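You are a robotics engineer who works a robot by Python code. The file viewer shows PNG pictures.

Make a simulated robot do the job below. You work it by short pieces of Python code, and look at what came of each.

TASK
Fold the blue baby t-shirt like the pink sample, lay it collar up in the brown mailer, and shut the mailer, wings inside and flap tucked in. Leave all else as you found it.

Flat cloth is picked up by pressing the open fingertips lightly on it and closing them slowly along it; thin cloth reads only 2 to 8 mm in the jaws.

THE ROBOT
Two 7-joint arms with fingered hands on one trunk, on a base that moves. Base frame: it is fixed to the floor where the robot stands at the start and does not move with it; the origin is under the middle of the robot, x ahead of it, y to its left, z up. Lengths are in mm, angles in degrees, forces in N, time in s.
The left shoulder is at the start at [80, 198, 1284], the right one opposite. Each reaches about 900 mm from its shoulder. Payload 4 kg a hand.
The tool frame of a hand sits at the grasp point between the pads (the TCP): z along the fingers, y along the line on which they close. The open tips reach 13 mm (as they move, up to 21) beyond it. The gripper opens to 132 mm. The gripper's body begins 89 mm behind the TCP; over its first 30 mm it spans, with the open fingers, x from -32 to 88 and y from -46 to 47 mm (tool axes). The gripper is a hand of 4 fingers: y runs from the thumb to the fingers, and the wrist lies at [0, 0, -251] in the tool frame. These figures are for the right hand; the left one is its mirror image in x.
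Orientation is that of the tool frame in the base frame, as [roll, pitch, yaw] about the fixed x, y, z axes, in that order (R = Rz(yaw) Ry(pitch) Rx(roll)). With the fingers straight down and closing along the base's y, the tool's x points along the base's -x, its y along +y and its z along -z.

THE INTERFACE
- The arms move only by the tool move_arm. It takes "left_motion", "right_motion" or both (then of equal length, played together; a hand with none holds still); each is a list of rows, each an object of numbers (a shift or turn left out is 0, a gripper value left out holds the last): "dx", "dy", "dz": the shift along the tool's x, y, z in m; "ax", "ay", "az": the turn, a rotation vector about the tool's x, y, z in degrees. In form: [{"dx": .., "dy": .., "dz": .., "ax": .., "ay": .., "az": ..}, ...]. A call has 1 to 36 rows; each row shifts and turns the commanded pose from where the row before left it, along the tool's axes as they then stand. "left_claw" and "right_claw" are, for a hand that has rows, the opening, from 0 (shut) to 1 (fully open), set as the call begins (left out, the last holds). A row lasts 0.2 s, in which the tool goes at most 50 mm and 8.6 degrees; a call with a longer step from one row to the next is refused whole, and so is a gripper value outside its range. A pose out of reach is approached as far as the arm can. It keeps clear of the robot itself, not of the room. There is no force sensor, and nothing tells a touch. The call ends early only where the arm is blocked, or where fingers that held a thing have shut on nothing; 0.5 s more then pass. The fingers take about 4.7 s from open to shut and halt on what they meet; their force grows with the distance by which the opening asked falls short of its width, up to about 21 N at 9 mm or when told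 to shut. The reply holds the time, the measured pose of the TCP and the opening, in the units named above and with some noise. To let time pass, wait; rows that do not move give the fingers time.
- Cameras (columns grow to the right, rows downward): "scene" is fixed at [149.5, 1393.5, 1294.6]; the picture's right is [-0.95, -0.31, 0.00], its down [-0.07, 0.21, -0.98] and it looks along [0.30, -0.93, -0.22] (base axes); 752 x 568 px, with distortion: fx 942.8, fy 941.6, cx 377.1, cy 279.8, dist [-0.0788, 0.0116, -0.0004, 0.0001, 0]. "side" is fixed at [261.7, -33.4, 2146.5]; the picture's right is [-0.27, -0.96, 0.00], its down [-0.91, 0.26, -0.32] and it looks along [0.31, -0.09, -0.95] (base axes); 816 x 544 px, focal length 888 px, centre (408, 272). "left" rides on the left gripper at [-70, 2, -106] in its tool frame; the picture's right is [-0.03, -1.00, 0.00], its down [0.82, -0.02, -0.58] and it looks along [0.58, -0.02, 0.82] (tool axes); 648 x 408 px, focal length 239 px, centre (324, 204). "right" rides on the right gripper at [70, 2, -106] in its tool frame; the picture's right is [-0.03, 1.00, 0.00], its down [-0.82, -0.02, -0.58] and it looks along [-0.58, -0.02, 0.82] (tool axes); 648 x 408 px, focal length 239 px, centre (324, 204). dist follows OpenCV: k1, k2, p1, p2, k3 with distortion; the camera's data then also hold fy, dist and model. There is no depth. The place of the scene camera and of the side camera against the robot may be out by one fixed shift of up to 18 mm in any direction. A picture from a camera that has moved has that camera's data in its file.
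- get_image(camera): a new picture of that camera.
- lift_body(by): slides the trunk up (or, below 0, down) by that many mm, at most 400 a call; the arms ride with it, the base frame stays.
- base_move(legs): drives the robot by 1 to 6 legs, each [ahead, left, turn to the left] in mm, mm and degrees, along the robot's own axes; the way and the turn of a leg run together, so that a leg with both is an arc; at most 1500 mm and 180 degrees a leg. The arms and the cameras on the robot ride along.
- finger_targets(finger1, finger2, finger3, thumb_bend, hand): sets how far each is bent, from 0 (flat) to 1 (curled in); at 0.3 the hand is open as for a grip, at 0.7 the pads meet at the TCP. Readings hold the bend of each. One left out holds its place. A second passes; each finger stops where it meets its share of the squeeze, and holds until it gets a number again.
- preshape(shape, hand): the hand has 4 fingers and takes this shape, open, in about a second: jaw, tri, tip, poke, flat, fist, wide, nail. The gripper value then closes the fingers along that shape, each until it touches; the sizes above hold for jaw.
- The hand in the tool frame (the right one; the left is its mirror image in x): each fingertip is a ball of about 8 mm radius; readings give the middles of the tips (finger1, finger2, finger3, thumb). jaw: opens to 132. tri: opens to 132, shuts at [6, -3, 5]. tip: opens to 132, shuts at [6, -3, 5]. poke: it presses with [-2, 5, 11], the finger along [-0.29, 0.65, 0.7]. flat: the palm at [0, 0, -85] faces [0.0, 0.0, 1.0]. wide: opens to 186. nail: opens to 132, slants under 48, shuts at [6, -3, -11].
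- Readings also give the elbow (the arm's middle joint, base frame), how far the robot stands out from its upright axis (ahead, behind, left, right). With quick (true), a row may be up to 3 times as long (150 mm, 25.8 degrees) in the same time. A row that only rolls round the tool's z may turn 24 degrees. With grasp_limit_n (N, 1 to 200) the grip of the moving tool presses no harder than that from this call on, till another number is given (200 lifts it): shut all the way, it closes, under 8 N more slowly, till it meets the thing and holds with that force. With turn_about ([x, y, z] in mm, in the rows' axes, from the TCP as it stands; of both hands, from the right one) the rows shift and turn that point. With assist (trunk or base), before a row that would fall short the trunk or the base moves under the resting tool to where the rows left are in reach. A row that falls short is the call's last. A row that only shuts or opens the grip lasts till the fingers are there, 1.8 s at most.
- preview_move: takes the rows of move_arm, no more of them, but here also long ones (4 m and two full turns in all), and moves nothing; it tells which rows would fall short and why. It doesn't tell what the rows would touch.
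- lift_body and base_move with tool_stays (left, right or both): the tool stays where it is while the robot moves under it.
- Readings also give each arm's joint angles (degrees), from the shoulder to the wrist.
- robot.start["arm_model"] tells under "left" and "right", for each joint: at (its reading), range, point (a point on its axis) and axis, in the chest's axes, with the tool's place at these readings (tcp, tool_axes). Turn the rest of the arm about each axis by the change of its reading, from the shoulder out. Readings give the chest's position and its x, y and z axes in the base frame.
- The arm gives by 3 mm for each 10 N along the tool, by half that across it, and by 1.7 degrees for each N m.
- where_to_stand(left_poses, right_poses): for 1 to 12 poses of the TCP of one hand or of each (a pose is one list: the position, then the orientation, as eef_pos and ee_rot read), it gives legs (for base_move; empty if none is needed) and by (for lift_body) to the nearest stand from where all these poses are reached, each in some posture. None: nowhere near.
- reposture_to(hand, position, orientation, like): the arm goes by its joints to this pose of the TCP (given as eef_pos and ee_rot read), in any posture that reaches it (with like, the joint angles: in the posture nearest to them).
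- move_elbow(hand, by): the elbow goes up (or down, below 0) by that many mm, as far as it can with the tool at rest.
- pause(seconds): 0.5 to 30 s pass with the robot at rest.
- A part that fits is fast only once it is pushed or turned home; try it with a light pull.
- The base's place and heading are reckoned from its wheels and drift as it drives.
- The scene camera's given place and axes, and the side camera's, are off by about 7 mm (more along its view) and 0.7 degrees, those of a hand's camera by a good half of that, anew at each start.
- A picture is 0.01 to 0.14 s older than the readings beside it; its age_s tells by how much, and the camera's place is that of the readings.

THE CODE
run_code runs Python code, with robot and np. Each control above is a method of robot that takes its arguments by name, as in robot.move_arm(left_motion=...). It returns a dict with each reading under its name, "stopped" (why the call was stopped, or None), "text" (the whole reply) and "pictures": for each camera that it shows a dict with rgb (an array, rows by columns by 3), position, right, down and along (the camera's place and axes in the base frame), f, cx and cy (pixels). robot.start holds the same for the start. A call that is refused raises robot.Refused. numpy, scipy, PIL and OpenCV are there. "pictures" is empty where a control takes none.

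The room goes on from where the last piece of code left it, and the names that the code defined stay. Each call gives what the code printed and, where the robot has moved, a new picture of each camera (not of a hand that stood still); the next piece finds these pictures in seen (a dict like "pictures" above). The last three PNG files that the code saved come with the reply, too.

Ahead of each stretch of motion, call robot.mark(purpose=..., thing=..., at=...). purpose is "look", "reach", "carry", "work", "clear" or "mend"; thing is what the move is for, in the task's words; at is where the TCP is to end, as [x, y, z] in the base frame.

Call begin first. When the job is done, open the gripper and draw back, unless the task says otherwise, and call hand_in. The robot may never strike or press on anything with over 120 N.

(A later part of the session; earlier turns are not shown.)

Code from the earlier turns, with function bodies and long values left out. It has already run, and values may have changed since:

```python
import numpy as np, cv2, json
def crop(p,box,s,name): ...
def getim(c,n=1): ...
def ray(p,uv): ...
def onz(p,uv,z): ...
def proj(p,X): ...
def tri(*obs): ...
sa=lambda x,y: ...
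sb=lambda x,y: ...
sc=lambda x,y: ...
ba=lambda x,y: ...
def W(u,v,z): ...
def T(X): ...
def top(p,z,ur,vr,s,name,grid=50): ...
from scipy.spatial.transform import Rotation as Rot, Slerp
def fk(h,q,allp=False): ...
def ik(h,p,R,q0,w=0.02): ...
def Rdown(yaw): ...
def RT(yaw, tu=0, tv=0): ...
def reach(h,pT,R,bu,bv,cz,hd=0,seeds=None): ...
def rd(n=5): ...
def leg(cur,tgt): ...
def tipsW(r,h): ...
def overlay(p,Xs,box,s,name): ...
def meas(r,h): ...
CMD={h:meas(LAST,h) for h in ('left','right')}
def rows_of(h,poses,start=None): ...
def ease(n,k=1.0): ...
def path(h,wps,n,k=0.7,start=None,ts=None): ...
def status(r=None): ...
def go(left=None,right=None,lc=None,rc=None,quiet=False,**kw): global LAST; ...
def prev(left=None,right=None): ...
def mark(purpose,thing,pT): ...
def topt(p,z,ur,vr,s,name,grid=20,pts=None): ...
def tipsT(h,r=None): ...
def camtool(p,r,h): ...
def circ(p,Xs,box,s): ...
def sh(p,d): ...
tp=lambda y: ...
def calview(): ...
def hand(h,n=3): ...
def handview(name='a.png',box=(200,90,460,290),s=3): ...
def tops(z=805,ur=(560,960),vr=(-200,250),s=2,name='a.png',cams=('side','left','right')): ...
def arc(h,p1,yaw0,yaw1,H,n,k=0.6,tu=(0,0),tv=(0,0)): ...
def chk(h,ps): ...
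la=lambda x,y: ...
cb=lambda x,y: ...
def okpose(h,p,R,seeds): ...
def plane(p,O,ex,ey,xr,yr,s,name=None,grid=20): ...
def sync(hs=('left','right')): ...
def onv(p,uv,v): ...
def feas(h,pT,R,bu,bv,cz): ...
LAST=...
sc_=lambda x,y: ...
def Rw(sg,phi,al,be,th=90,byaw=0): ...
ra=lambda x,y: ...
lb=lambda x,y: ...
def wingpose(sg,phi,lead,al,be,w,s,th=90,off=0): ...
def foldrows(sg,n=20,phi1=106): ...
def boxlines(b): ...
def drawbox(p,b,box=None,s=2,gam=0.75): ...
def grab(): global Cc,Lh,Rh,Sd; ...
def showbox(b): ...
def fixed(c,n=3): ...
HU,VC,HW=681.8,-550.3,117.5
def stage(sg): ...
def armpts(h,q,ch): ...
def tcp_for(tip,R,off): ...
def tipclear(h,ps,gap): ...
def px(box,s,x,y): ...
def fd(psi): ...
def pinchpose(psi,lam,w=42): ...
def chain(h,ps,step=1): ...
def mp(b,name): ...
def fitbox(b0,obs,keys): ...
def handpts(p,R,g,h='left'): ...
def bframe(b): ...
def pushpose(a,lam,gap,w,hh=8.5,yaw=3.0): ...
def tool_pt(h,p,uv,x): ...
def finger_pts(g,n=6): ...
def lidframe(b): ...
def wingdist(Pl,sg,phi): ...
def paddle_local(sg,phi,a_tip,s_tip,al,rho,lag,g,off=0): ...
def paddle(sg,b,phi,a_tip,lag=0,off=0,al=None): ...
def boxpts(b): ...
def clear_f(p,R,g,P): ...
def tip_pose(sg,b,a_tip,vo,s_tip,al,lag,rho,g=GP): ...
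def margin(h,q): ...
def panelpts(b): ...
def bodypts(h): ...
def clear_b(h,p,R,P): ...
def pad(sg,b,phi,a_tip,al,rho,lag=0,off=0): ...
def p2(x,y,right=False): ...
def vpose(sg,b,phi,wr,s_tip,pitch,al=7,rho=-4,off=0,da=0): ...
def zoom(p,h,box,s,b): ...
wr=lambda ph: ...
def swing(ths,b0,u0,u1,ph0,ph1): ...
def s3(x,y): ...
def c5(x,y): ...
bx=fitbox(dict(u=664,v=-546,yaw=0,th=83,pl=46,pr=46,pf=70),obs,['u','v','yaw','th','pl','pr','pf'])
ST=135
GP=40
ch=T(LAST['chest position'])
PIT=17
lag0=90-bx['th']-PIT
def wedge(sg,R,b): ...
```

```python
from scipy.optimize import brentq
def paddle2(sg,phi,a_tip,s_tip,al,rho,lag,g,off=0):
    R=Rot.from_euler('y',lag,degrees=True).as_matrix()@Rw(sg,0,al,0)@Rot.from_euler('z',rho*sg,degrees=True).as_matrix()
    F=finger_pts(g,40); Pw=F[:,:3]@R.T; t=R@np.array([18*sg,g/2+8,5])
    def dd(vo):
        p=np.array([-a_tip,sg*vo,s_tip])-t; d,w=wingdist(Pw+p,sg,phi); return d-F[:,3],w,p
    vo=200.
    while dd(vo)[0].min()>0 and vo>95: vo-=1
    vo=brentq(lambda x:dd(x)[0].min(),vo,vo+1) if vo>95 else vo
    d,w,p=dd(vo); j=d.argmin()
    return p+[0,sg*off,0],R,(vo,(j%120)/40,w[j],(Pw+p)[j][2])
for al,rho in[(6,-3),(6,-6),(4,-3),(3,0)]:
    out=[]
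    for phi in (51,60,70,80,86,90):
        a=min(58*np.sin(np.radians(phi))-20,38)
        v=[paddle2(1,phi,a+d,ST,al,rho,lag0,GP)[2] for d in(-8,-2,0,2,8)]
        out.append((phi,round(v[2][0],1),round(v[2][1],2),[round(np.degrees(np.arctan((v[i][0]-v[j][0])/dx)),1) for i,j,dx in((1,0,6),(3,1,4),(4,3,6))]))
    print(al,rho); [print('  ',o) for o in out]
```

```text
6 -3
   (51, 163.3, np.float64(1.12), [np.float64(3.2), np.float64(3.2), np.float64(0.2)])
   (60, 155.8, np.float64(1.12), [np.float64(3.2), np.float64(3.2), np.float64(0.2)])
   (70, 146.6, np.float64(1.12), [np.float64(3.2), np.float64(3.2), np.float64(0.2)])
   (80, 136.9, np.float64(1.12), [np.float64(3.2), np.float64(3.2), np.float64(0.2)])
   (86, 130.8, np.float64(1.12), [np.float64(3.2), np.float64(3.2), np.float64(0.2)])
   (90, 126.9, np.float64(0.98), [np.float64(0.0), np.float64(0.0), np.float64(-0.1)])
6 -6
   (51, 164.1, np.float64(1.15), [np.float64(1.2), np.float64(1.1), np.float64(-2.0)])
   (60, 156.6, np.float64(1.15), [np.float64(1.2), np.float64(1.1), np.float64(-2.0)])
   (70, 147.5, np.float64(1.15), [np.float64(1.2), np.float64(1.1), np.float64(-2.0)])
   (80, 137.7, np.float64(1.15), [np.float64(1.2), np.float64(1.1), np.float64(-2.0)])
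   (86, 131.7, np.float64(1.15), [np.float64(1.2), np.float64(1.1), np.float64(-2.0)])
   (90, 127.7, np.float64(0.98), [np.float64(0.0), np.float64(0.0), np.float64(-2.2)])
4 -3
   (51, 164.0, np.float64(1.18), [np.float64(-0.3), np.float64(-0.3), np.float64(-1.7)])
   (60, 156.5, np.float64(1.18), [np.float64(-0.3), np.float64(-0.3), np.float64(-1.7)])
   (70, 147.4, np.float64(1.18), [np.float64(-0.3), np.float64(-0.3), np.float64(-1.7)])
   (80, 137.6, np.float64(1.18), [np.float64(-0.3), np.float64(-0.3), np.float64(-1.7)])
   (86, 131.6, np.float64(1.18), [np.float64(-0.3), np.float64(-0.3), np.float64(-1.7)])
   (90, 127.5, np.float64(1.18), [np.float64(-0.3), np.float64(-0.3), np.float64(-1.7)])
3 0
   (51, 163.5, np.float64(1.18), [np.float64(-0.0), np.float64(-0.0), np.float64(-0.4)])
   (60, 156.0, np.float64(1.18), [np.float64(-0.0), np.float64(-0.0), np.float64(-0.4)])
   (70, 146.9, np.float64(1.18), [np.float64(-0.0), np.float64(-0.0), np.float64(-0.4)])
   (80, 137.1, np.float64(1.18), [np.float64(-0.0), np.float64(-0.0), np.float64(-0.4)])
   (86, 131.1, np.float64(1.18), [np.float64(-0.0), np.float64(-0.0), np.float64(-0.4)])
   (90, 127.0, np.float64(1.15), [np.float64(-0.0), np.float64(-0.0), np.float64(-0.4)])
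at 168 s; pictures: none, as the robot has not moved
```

```python
AL=5; R0=-3
def pad2(sg,b,phi,off=0,rho=R0,a=None):
    a=min(58*np.sin(np.radians(phi))-20,38) if a is None else a
    p,R,info=paddle2(sg,phi,a,ST,AL,rho,90-b['th']-PIT,GP,off); O_,M_=lidframe(b); return O_+M_@p,M_@R
def tipsL(sg,b,p,R,g=GP):
    O_,M_=lidframe(b); o=[]
    for y in(g/2+8,-g/2-8):
        q=M_.T@(p+R@np.array([18*sg,y,5])-O_); o.append(np.round([-q[0],sg*q[1],q[2]],1))
    return o
def holdpose(sg,b,th,pitch,s_tip,phi=96.5,rho=14,al=AL,gapR=0,g=GP):
    bb=dict(b,th=th); lag=90-th-pitch
    p,R=tip_pose(sg,bb,38,121,s_tip,al,lag,rho,g); F,Rr=tipsL(sg,bb,p,R,g)
    a=38+(-9.4-gapR-Rr[0]); f=np.radians(phi); w=(a+9.4*np.cos(f))/np.sin(f); vo=HW+w*np.cos(f)+9.4*np.sin(f)
    return tip_pose(sg,bb,a,vo,s_tip,al,lag,rho,g)
PP=panelpts(bx)
A={}
for h,sg in(('left',1),('right',-1)):
    pS,RS=pad2(sg,bx,51,off=10)
    mid=np.array([590,pS[1]+sg*2,0.5*(CMD[h][0][2]+pS[2])+8])
    A[h]=path(h,[(mid,RS),(pS,RS)],9,k=0.8)
    print(h,pS,[round(clear_f(p,R,GP,PP)) for p,R in A[h]],[round(clear_b(h,p,R,PP)) for p,R in A[h]])
    for rho in(12,16,20):
        for th,pit in((83.6,17),(60,18),(40,20),(24,22)):
            p,R=holdpose(sg,bx,th,pit,135,rho=rho); bb=dict(bx,th=th,pl=96.5,pr=96.5)
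            q,e=ik(h,p-ch,R,np.array(LAST[h+'_joint angles'],float))
            print('  ',rho,th,np.round(p),tipsL(sg,bb,p,R),'f',round(clear_f(p,R,GP,panelpts(bb)),1),'b',round(clear_b(h,p,R,panelpts(bb))),'box',round(clear_f(p,R,GP,boxpts(bb))),np.round(q),round(e,1))
```

```text
left [ 648.4 -352.8 1010.4] [26, 14, 5, 11, 18, 26, 14, 12, 12] [37, 37, 43, 48, 48, 48, 47, 50, 53]
   12 83.6 [ 633. -412. 1010.] [array([ 44.3, 121.9, 135. ]), array([ -9.4, 110.3, 146.1])] f 1.5 b 15 box 120 [  -4.  -19.   69.   62.   43. -117. -149.] 0.0
   12 60 [ 586. -412.  976.] [array([ 44.4, 121.9, 135. ]), array([ -9.4, 110.3, 124.6])] f 1.4 b 22 box 86 [  -5.  -32.   69.   72.   39. -110. -152.] 0.0
   12 40 [ 563. -412.  940.] [array([ 38.5, 122.6, 135. ]), array([ -9.4, 111. , 108.5])] f 1.5 b 24 box 48 [  -5.  -38.   64.   77.   34. -100. -157.] 0.0
   12 24 [ 555. -411.  910.] [array([ 30.7, 123.5, 135. ]), array([ -9.4, 111.9,  97.7])] f 1.5 b 32 box 18 [  -5.  -39.   60.   78.   30.  -91. -161.] 0.0
   16 83.6 [ 635. -414. 1011.] [array([ 43.3, 122. , 135. ]), array([ -9.4, 106.7, 146.2])] f 1.5 b 15 box 120 [  -4.  -19.   69.   63.   43. -117. -152.] 0.0
   16 60 [ 588. -414.  977.] [array([ 43.5, 122. , 135. ]), array([ -9.4, 106.6, 125.1])] f 1.5 b 22 box 86 [  -5.  -31.   68.   72.   39. -111. -155.] 0.0
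   16 40 [ 564. -414.  941.] [array([ 37.9, 122.6, 135. ]), array([ -9.4, 107.3, 109.2])] f 1.6 b 25 box 49 [  -5.  -37.   64.   77.   34. -100. -160.] 0.0
   16 24 [ 556. -413.  911.] [array([ 30.3, 123.5, 135. ]), array([ -9.4, 108.1,  98.6])] f 1.5 b 32 box 18 [  -5.  -39.   60.   78.   30.  -91. -164.] 0.0
   20 83.6 [ 637. -416. 1011.] [array([ 42. , 122.2, 135. ]), array([ -9.4, 103.1, 146.3])] f 1.7 b 15 box 121 [  -4.  -18.   68.   63.   43. -117. -156.] 0.0
   20 60 [ 589. -417.  978.] [array([ 42.4, 122.1, 135. ]), array([ -9.4, 103. , 125.7])] f 1.6 b 23 box 87 [  -5.  -31.   68.   72.   39. -111. -159.] 0.0
   20 40 [ 566. -416.  942.] [array([ 37. , 122.7, 135. ]), array([ -9.4, 103.7, 110.1])] f 1.5 b 25 box 49 [  -6.  -37.   64.   77.   34. -101. -164.] 0.0
   20 24 [ 557. -415.  912.] [array([ 29.6, 123.6, 135. ]), array([ -9.4, 104.5,  99.6])] f 1.4 b 33 box 19 [  -6.  -39.   60.   78.   30.  -92. -168.] 0.0
right [ 649.8 -739.7 1010.4] [25, 13, 4, 11, 17, 25, 14, 12, 11] [35, 35, 42, 48, 49, 49, 48, 51, 53]
   12 83.6 [ 634. -680. 1010.] [array([ 44.3, 121.9, 135. ]), array([ -9.4, 110.3, 146.1])] f 1.5 b 15 box 120 [ -8. -21.  74.  57. 145. 113. -42.] 0.0
   12 60 [ 587. -681.  976.] [array([ 44.4, 121.9, 135. ]), array([ -9.4, 110.3, 124.6])] f 1.4 b 22 box 86 [ -9. -34.  74.  67. 148. 107. -37.] 0.0
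   12 40 [ 564. -681.  940.] [array([ 38.5, 122.6, 135. ]), array([ -9.4, 111. , 108.5])] f 1.5 b 24 box 48 [-10. -39.  69.  72. 152.  98. -33.] 0.0
   12 24 [ 556. -682.  910.] [array([ 30.7, 123.5, 135. ]), array([ -9.4, 111.9,  97.7])] f 1.5 b 32 box 18 [-10. -41.  65.  73. 155.  89. -29.] 0.0
   16 83.6 [ 636. -678. 1011.] [array([ 43.3, 122. , 135. ]), array([ -9.4, 106.7, 146.2])] f 1.5 b 15 box 120 [ -8. -20.  74.  56. 145. 113. -45.] 0.0
   16 60 [ 589. -678.  977.] [array([ 43.5, 122. , 135. ]), array([ -9.4, 106.6, 125.1])] f 1.5 b 22 box 86 [-10. -33.  74.  66. 148. 107. -41.] 0.0
   16 40 [ 565. -679.  941.] [array([ 37.9, 122.6, 135. ]), array([ -9.4, 107.3, 109.2])] f 1.6 b 25 box 49 [-10. -39.  69.  71. 152.  98. -36.] 0.0
   16 24 [ 557. -680.  911.] [array([ 30.3, 123.5, 135. ]), array([ -9.4, 108.1,  98.6])] f 1.5 b 32 box 18 [-11. -41.  65.  73. 155.  89. -33.] 0.0
   20 83.6 [ 638. -676. 1011.] [array([ 42. , 122.2, 135. ]), array([ -9.4, 103.1, 146.3])] f 1.7 b 15 box 121 [ -9. -20.  74.  55. 145. 113. -49.] 0.0
   20 60 [ 590. -676.  978.] [array([ 42.4, 122.1, 135. ]), array([ -9.4, 103. , 125.7])] f 1.6 b 23 box 87 [-10. -33.  75.  65. 148. 107. -45.] 0.0
   20 40 [ 566. -677.  942.] [array([ 37. , 122.7, 135. ]), array([ -9.4, 103.7, 110.1])] f 1.5 b 25 box 49 [-11. -39.  70.  71. 152.  98. -40.] 0.0
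   20 24 [ 558. -678.  912.] [array([ 29.6, 123.6, 135. ]), array([ -9.4, 104.5,  99.6])] f 1.4 b 33 box 19 [-11. -41.  65.  73. 155.  89. -36.] 0.0
at 168 s; pictures: none, as the robot has not moved
```

```python
A={};B={}
for h,sg in(('left',1),('right',-1)):
    pS,RS=pad2(sg,bx,51,off=9)
    mid=np.array([572,pS[1]+sg*0,0.5*(CMD[h][0][2]+pS[2])+6])
    A[h]=path(h,[(mid,RS),(pS,RS)],10,k=0.8)
    print(h,[round(clear_f(p,R,GP,PP)) for p,R in A[h]])
    wps=[pad2(sg,bx,ph) for ph in(51,60,70,80,87)]
    B[h]=path(h,wps,10,k=0.6,start=A[h][-1])
prev(A['left']+B['left'],A['right']+B['right'])
mark('reach','wings of the mailer',A['right'][-1][0])
r=go(A['left'],A['right'],lc=GP/132,rc=GP/132)
grab(); showbox(bx)
```

```text
left [28, 18, 10, 11, 15, 17, 21, 11, 11, 11]
right [26, 17, 9, 11, 14, 17, 21, 11, 10, 10]
preview: every row is in reach
left fingertips at the last pose, as now bent (base frame): [[700.0, -224.0, 1001.0], [709.0, -258.0, 1005.0], [721.0, -255.0, 1009.0], [712.0, -220.0, 1005.0]]
right fingertips at the last pose, as now bent (base frame): [[778.0, -549.0, 1001.0], [768.0, -514.0, 1005.0], [780.0, -512.0, 1009.0], [791.0, -546.0, 1005.0]]
NOTE ["left joints allow a turn about the tool's z of: [30.0, -320.0]", "right joints allow a turn about the tool's z of: [210.0, -140.0]"]
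left at [ 648.3 -353.5 1011. ] err [-0.2  0.3  0.6] rot err [-0.   0.1  0.1] gap 40.3 bend [0.58, 0.58, 0.58, 0.58] q [4.2, -16.9, 71.0, 57.1, 44.9, -116.0, -141.8]
   tips [[-17.4, 27.7, 6.6], [18.2, 28.7, 5.6], [17.9, -27.9, 5.0], [-17.1, -28.1, 5.4]]
right at [ 649.2 -738.1 1011.1] err [-0.6  0.6  0.7] rot err [-0.1  0.1 -0.1] gap 39.9 bend [0.58, 0.58, 0.58, 0.58] q [0.5, -18.3, 73.3, 55.4, 147.3, 114.4, -34.9]
   tips [[17.6, 27.0, 5.9], [-18.1, 28.4, 5.7], [-18.0, -28.5, 4.7], [18.2, -27.8, 4.5]]
stopped: None clock 170.3 chest [  91.8 -561.  1405.3]
at 170 s; pictures: scene, right, left, side, a.png, b.png
```

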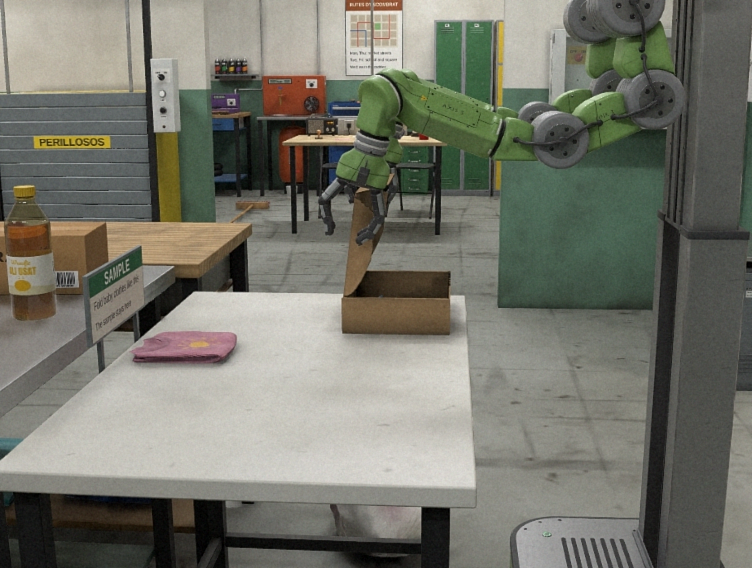

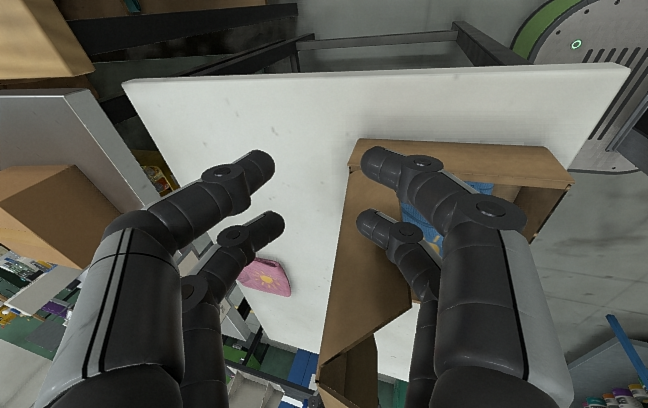

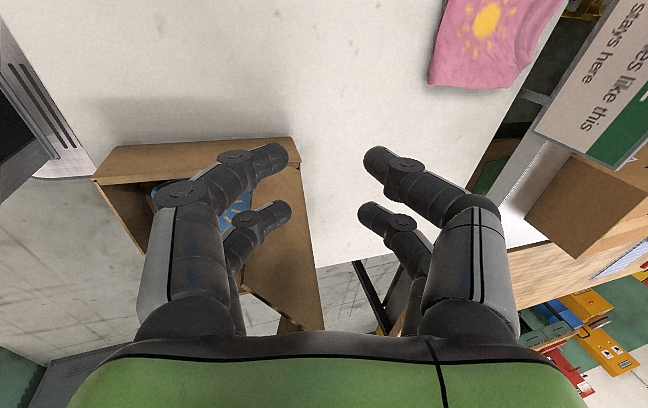

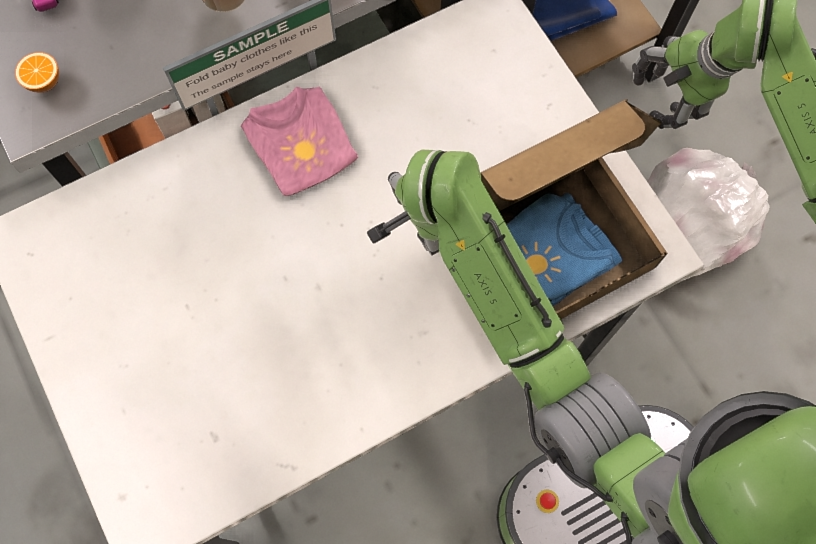

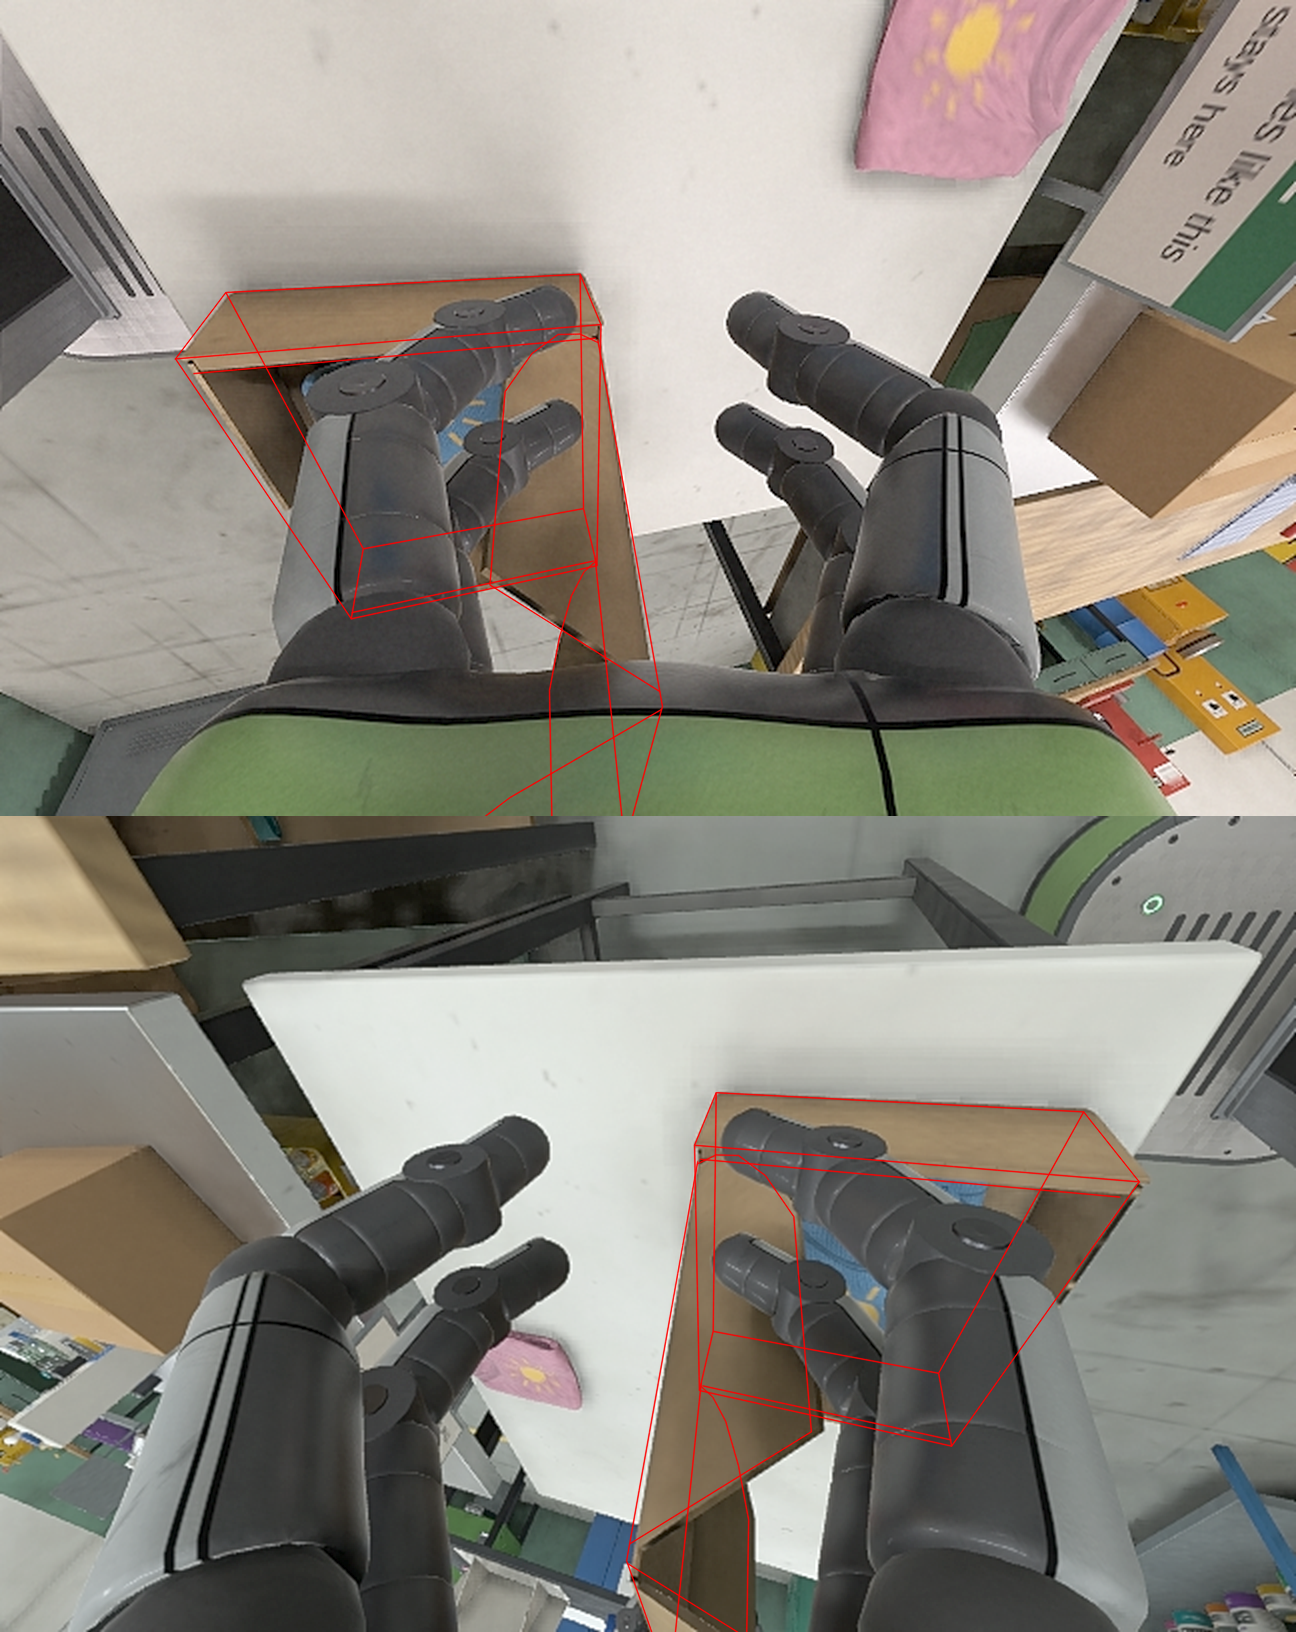

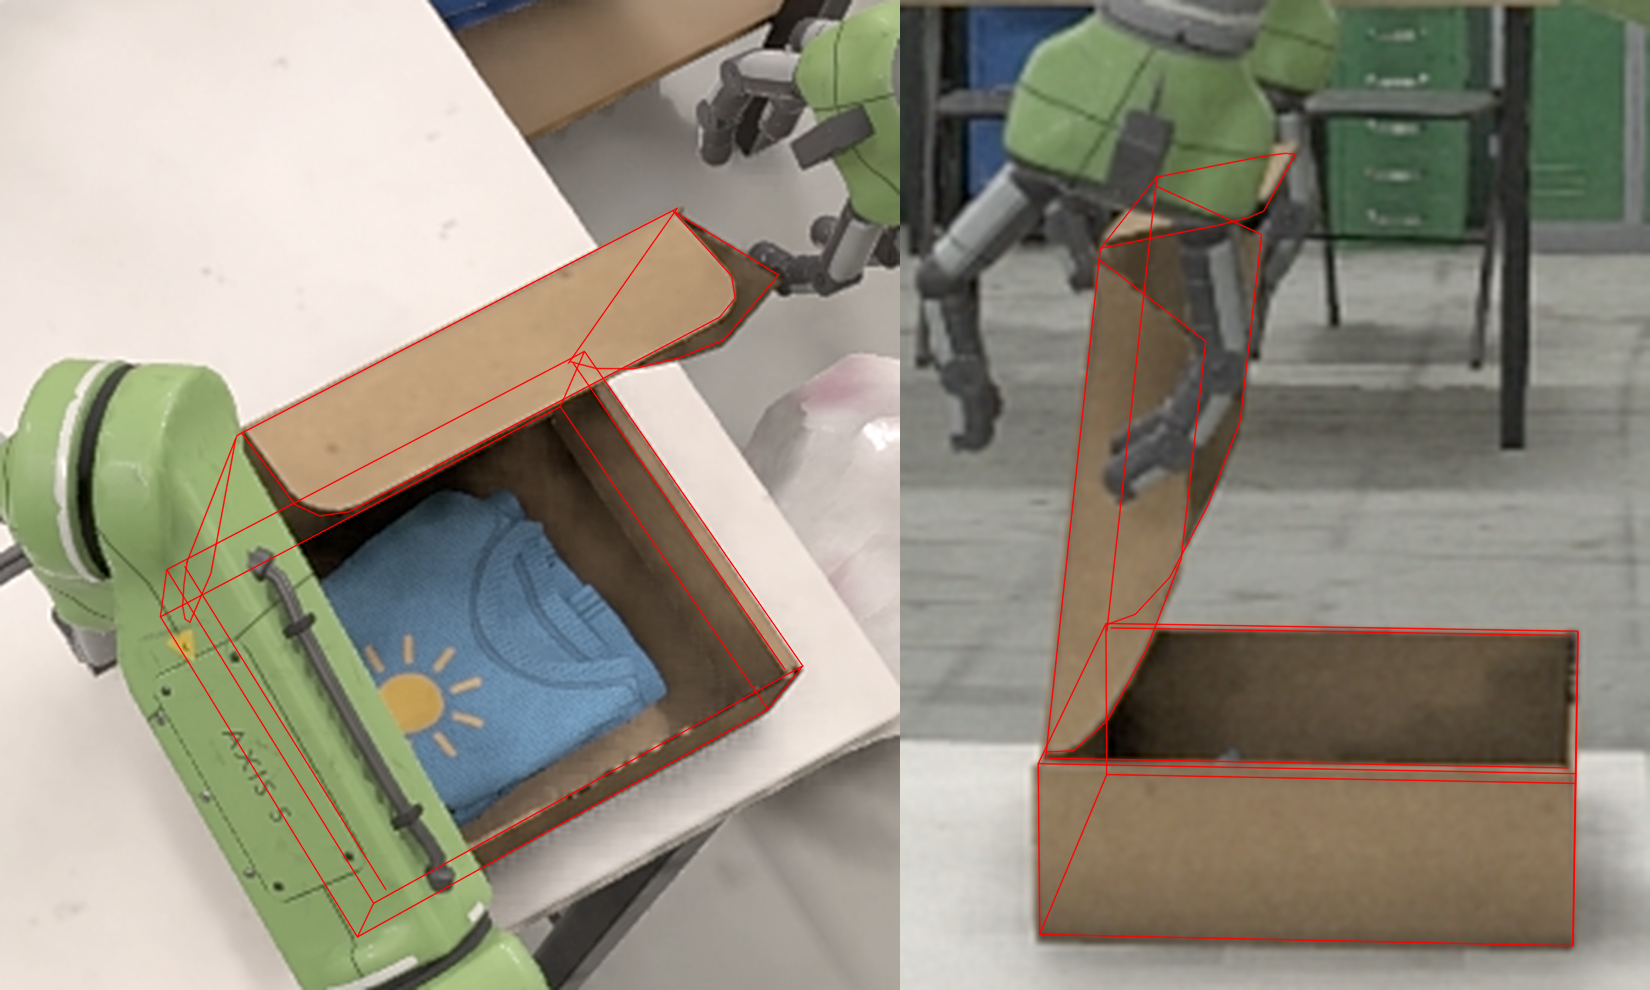

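```python
bx['th']=83.0
B={}
for h,sg in(('left',1),('right',-1)):
    wps=[pad2(sg,bx,ph) for ph in(51,60,70,80,88)]
    B[h]=path(h,wps,11,k=0.6)
mark('work','wings of the mailer',B['right'][-1][0])
r=go(B['left'],B['right'])
bx.update(pl=88,pr=88)
grab(); showbox(bx)
```

```text
NOTE ["left joints allow a turn about the tool's z of: [40.0, -310.0]", "right joints allow a turn about the tool's z of: [210.0, -150.0]"]
left at [ 634.4 -396.3 1008.7] err [-0.1  1.1  0.3] rot err [-0. -0. -0.] gap 40.3 bend [0.58, 0.58, 0.58, 0.58] q [-1.9, -20.9, 72.4, 59.8, 42.8, -115.2, -136.7]
   tips [[-17.4, 27.7, 6.6], [17.5, 28.0, 5.3], [17.9, -27.9, 5.0], [-17.1, -28.1, 5.4]]
right at [ 634.6 -694.8 1009.3] err [-0.9  0.5  0.9] rot err [-0.1  0.   0. ] gap 39.9 bend [0.58, 0.58, 0.58, 0.58] q [-5.9, -21.1, 73.3, 58.7, 145.4, 114.5, -29.1]
   tips [[17.6, 27.0, 5.9], [-18.1, 28.4, 5.7], [-18.0, -28.5, 4.7], [18.2, -27.8, 4.5]]
stopped: None clock 172.8 chest [  91.  -561.  1405.3]
at 173 s; pictures: scene, right, left, side, a.png, b.png
```

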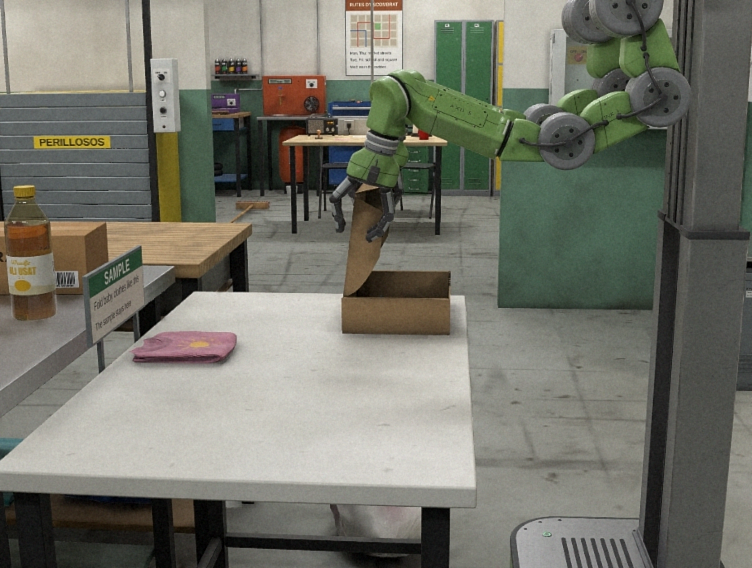

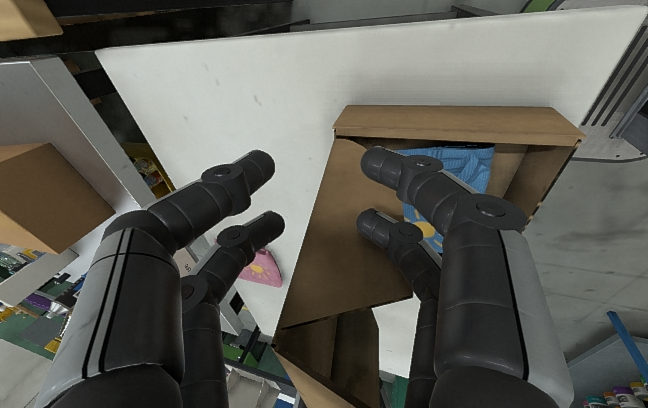

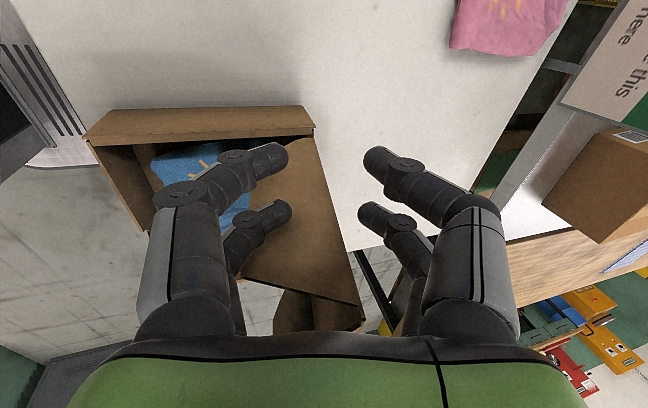

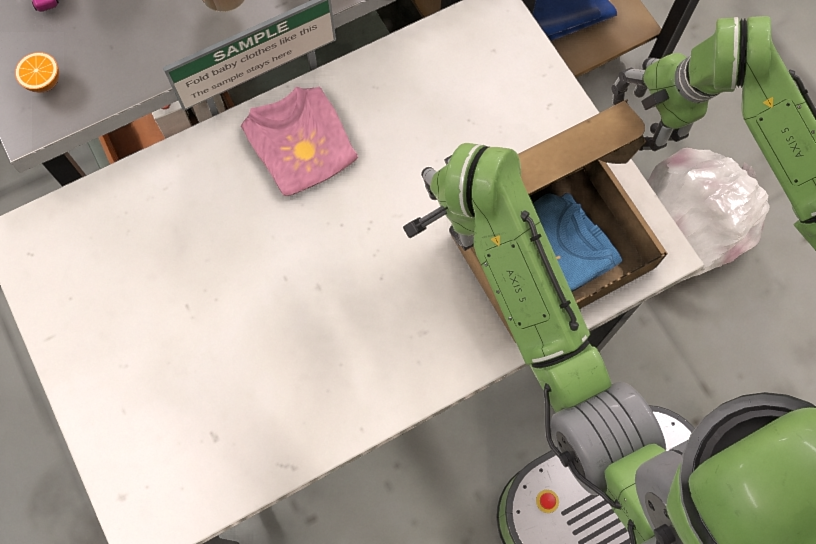

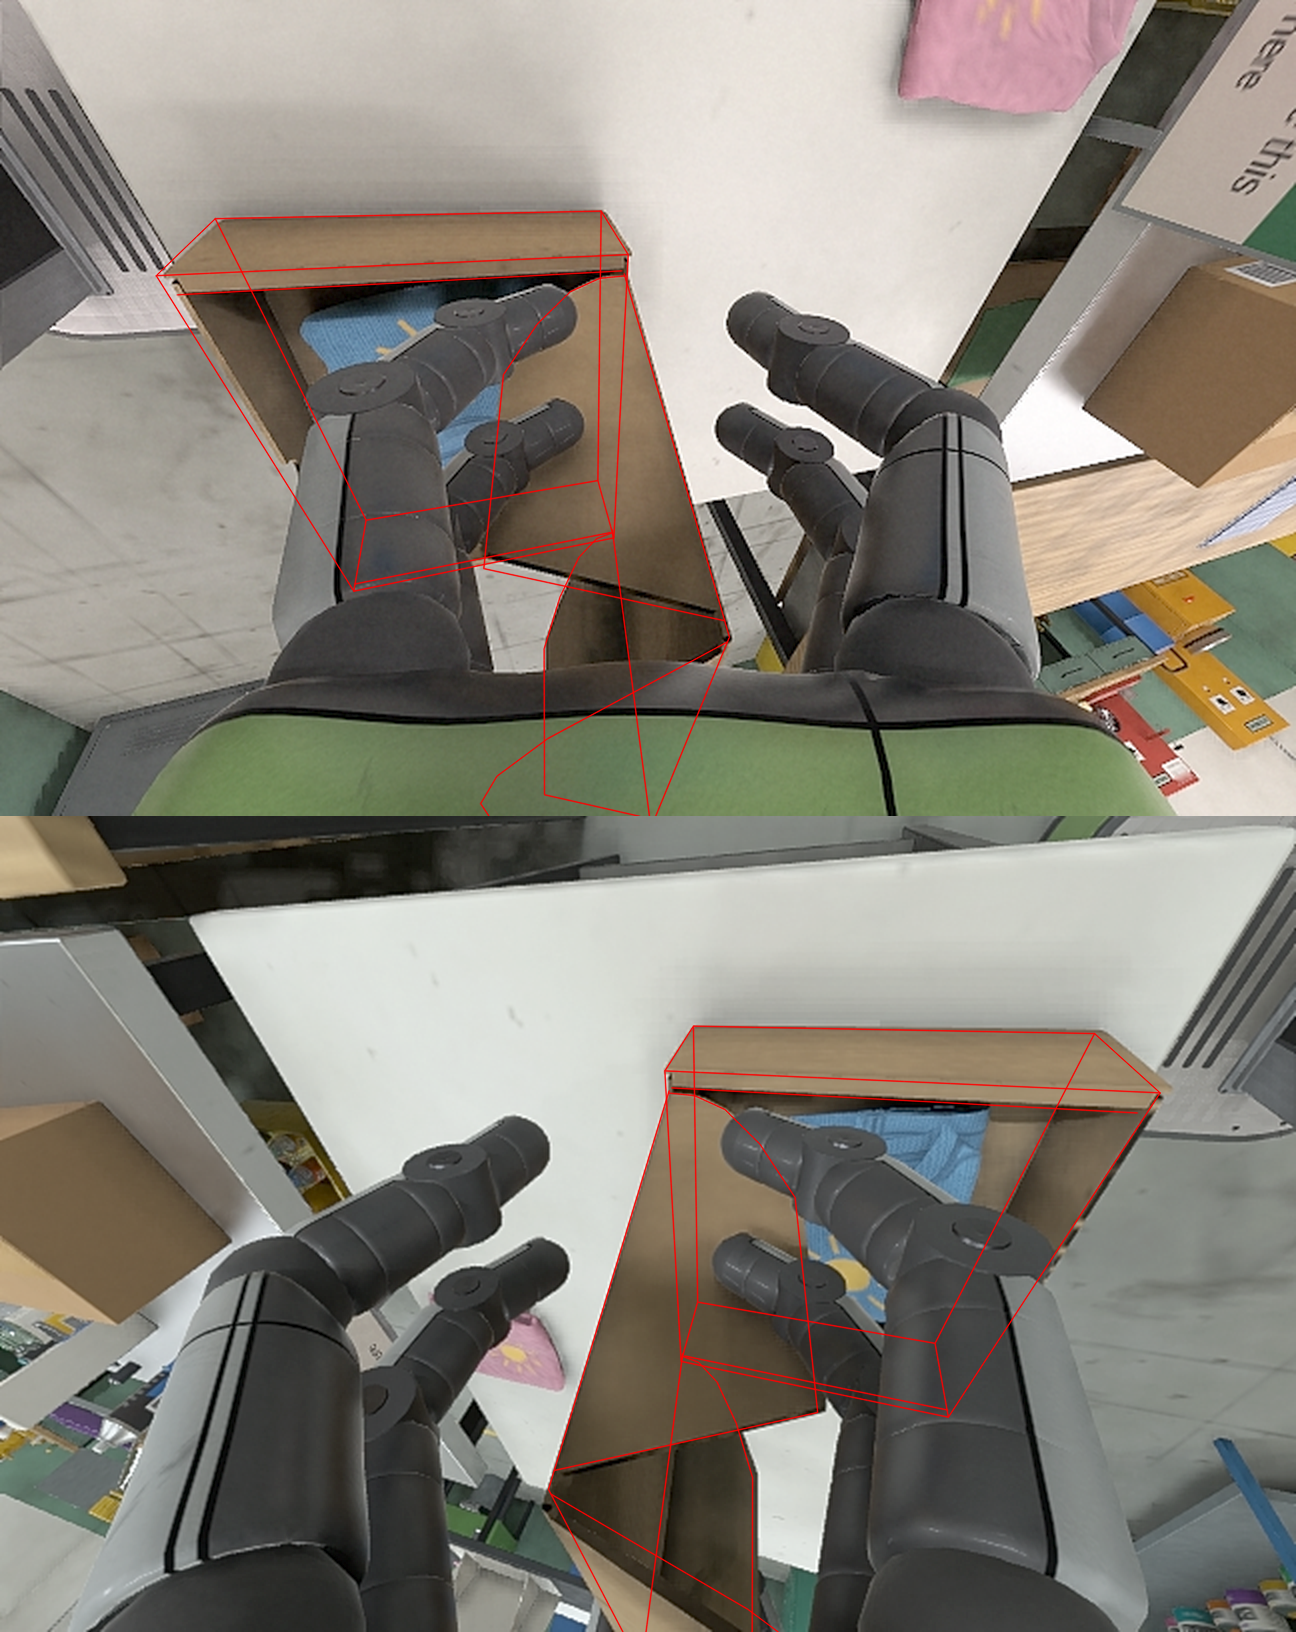

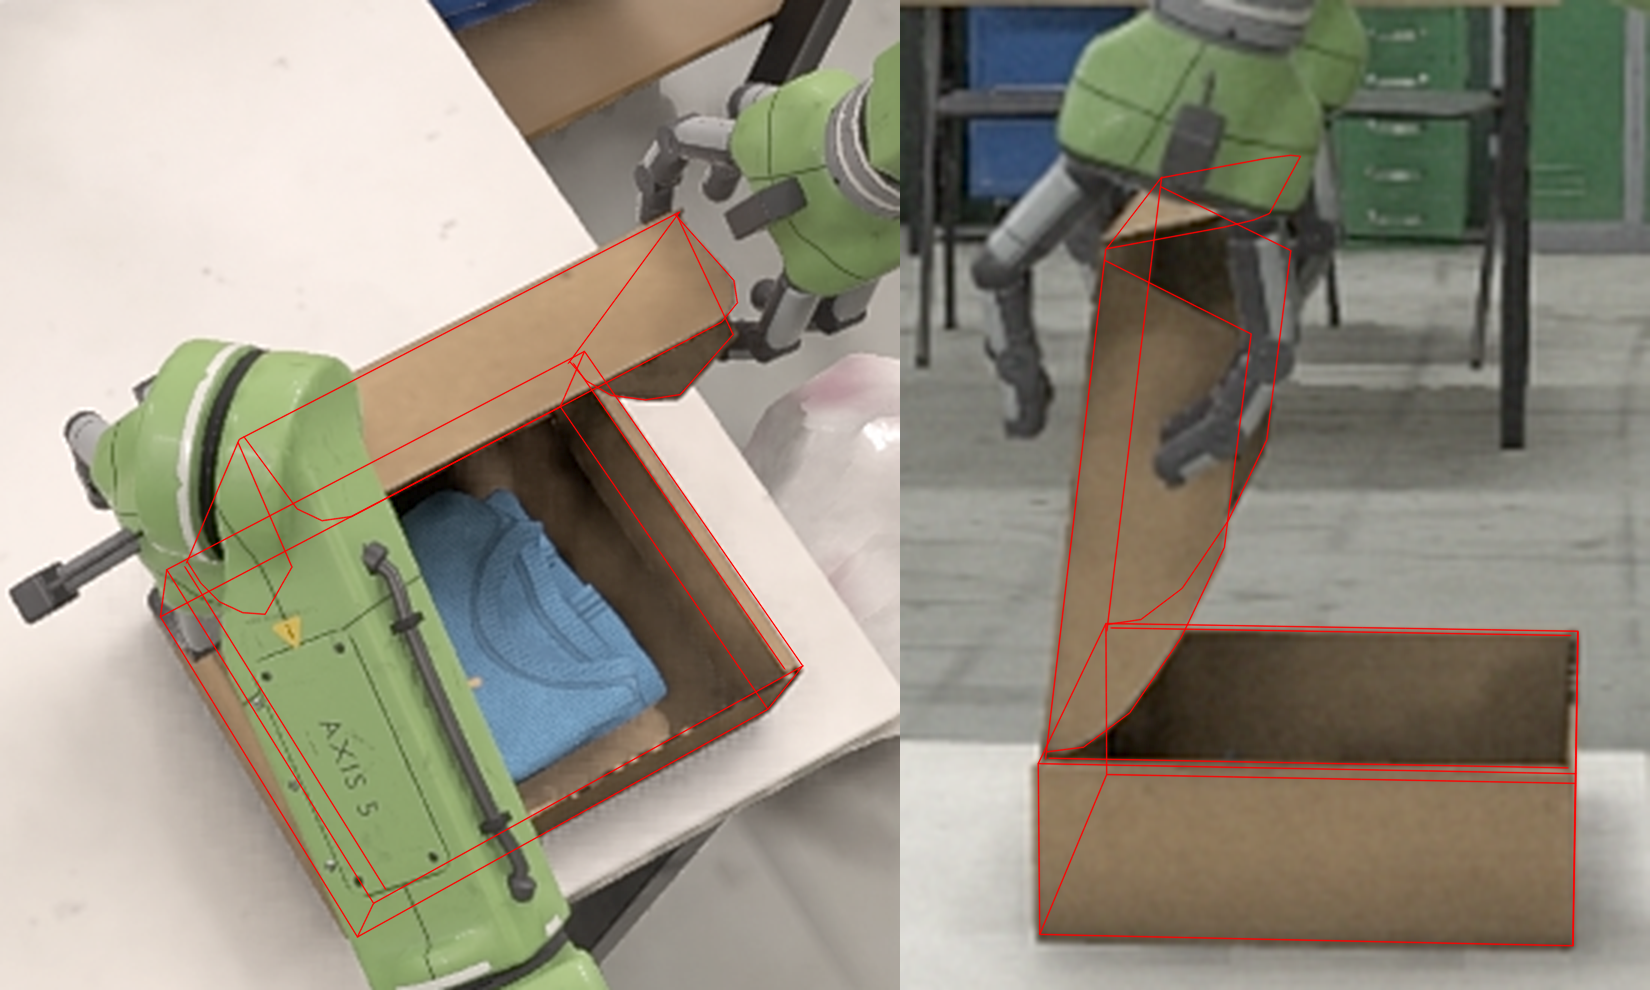

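```python
bx['th']=83.2
C={}
for h,sg in(('left',1),('right',-1)):
    wps=[pad2(sg,bx,90,rho=6,a=36),pad2(sg,bx,93,rho=16,a=38),holdpose(sg,bx,bx['th'],PIT,135,phi=97,rho=16,gapR=1)]
    C[h]=path(h,wps,7,k=0.6)
    print([tipsL(sg,bx,p,R) for p,R in C[h]][1:7])
prev(C['left'],C['right'])
mark('work','wings and lid of the mailer',C['right'][-1][0])
r=go(C['left'],C['right'])
bx.update(pl=96,pr=96)
grab(); showbox(bx)
```

```text
[[array([ 36.3, 128. , 134.9]), array([-18.7, 126.3, 145. ])], [array([ 35.9, 127.1, 135. ]), array([-18.9, 122. , 145.3])], [array([ 36.7, 126.5, 135.1]), array([-17.6, 117.7, 145.6])], [array([ 37.4, 126.1, 135.1]), array([-16.1, 113.6, 145.9])], [array([ 38. , 124.9, 135. ]), array([-14.7, 109.6, 145.9])], [array([ 42.3, 121.8, 135. ]), array([-10.4, 106.4, 145.9])]]
[[array([ 36.3, 128. , 134.9]), array([-18.7, 126.3, 145. ])], [array([ 35.9, 127.1, 135. ]), array([-18.9, 122. , 145.3])], [array([ 36.7, 126.5, 135.1]), array([-17.6, 117.7, 145.6])], [array([ 37.4, 126. , 135.1]), array([-16.1, 113.6, 145.9])], [array([ 38. , 124.9, 135. ]), array([-14.7, 109.6, 145.9])], [array([ 42.3, 121.8, 135. ]), array([-10.4, 106.4, 145.9])]]
preview: every row is in reach
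left fingertips at the last pose, as now bent (base frame): [[689.0, -237.0, 996.0], [687.0, -273.0, 997.0], [740.0, -276.0, 1014.0], [742.0, -240.0, 1014.0]]
right fingertips at the last pose, as now bent (base frame): [[762.0, -541.0, 997.0], [744.0, -510.0, 997.0], [789.0, -484.0, 1015.0], [808.0, -515.0, 1015.0]]
NOTE ["left joints allow a turn about the tool's z of: [20.0, -330.0]", "right joints allow a turn about the tool's z of: [230.0, -130.0]"]
left at [ 634.2 -413.2 1010.7] err [-0.9  1.4  0.4] rot err [ 0.  -0.1 -0.2] gap 40.3 bend [0.58, 0.57, 0.58, 0.58] q [-4.4, -19.7, 70.3, 61.8, 42.7, -116.5, -152.7]
   tips [[-17.4, 27.7, 6.6], [16.9, 29.5, 5.9], [17.9, -27.9, 5.0], [-17.1, -28.1, 5.4]]
right at [ 635.  -678.1 1011.2] err [-0.9 -0.   0.9] rot err [-0.1 -0.2  0.3] gap 39.9 bend [0.58, 0.57, 0.58, 0.58] q [-8.2, -21.2, 74.7, 57.0, 145.2, 113.4, -45.5]
   tips [[17.6, 27.0, 5.9], [-18.0, 28.7, 5.5], [-18.0, -28.5, 4.7], [18.2, -27.8, 4.5]]
stopped: None clock 174.7 chest [  90.8 -560.9 1405.2]
at 175 s; pictures: scene, right, left, side, a.png, b.png
```

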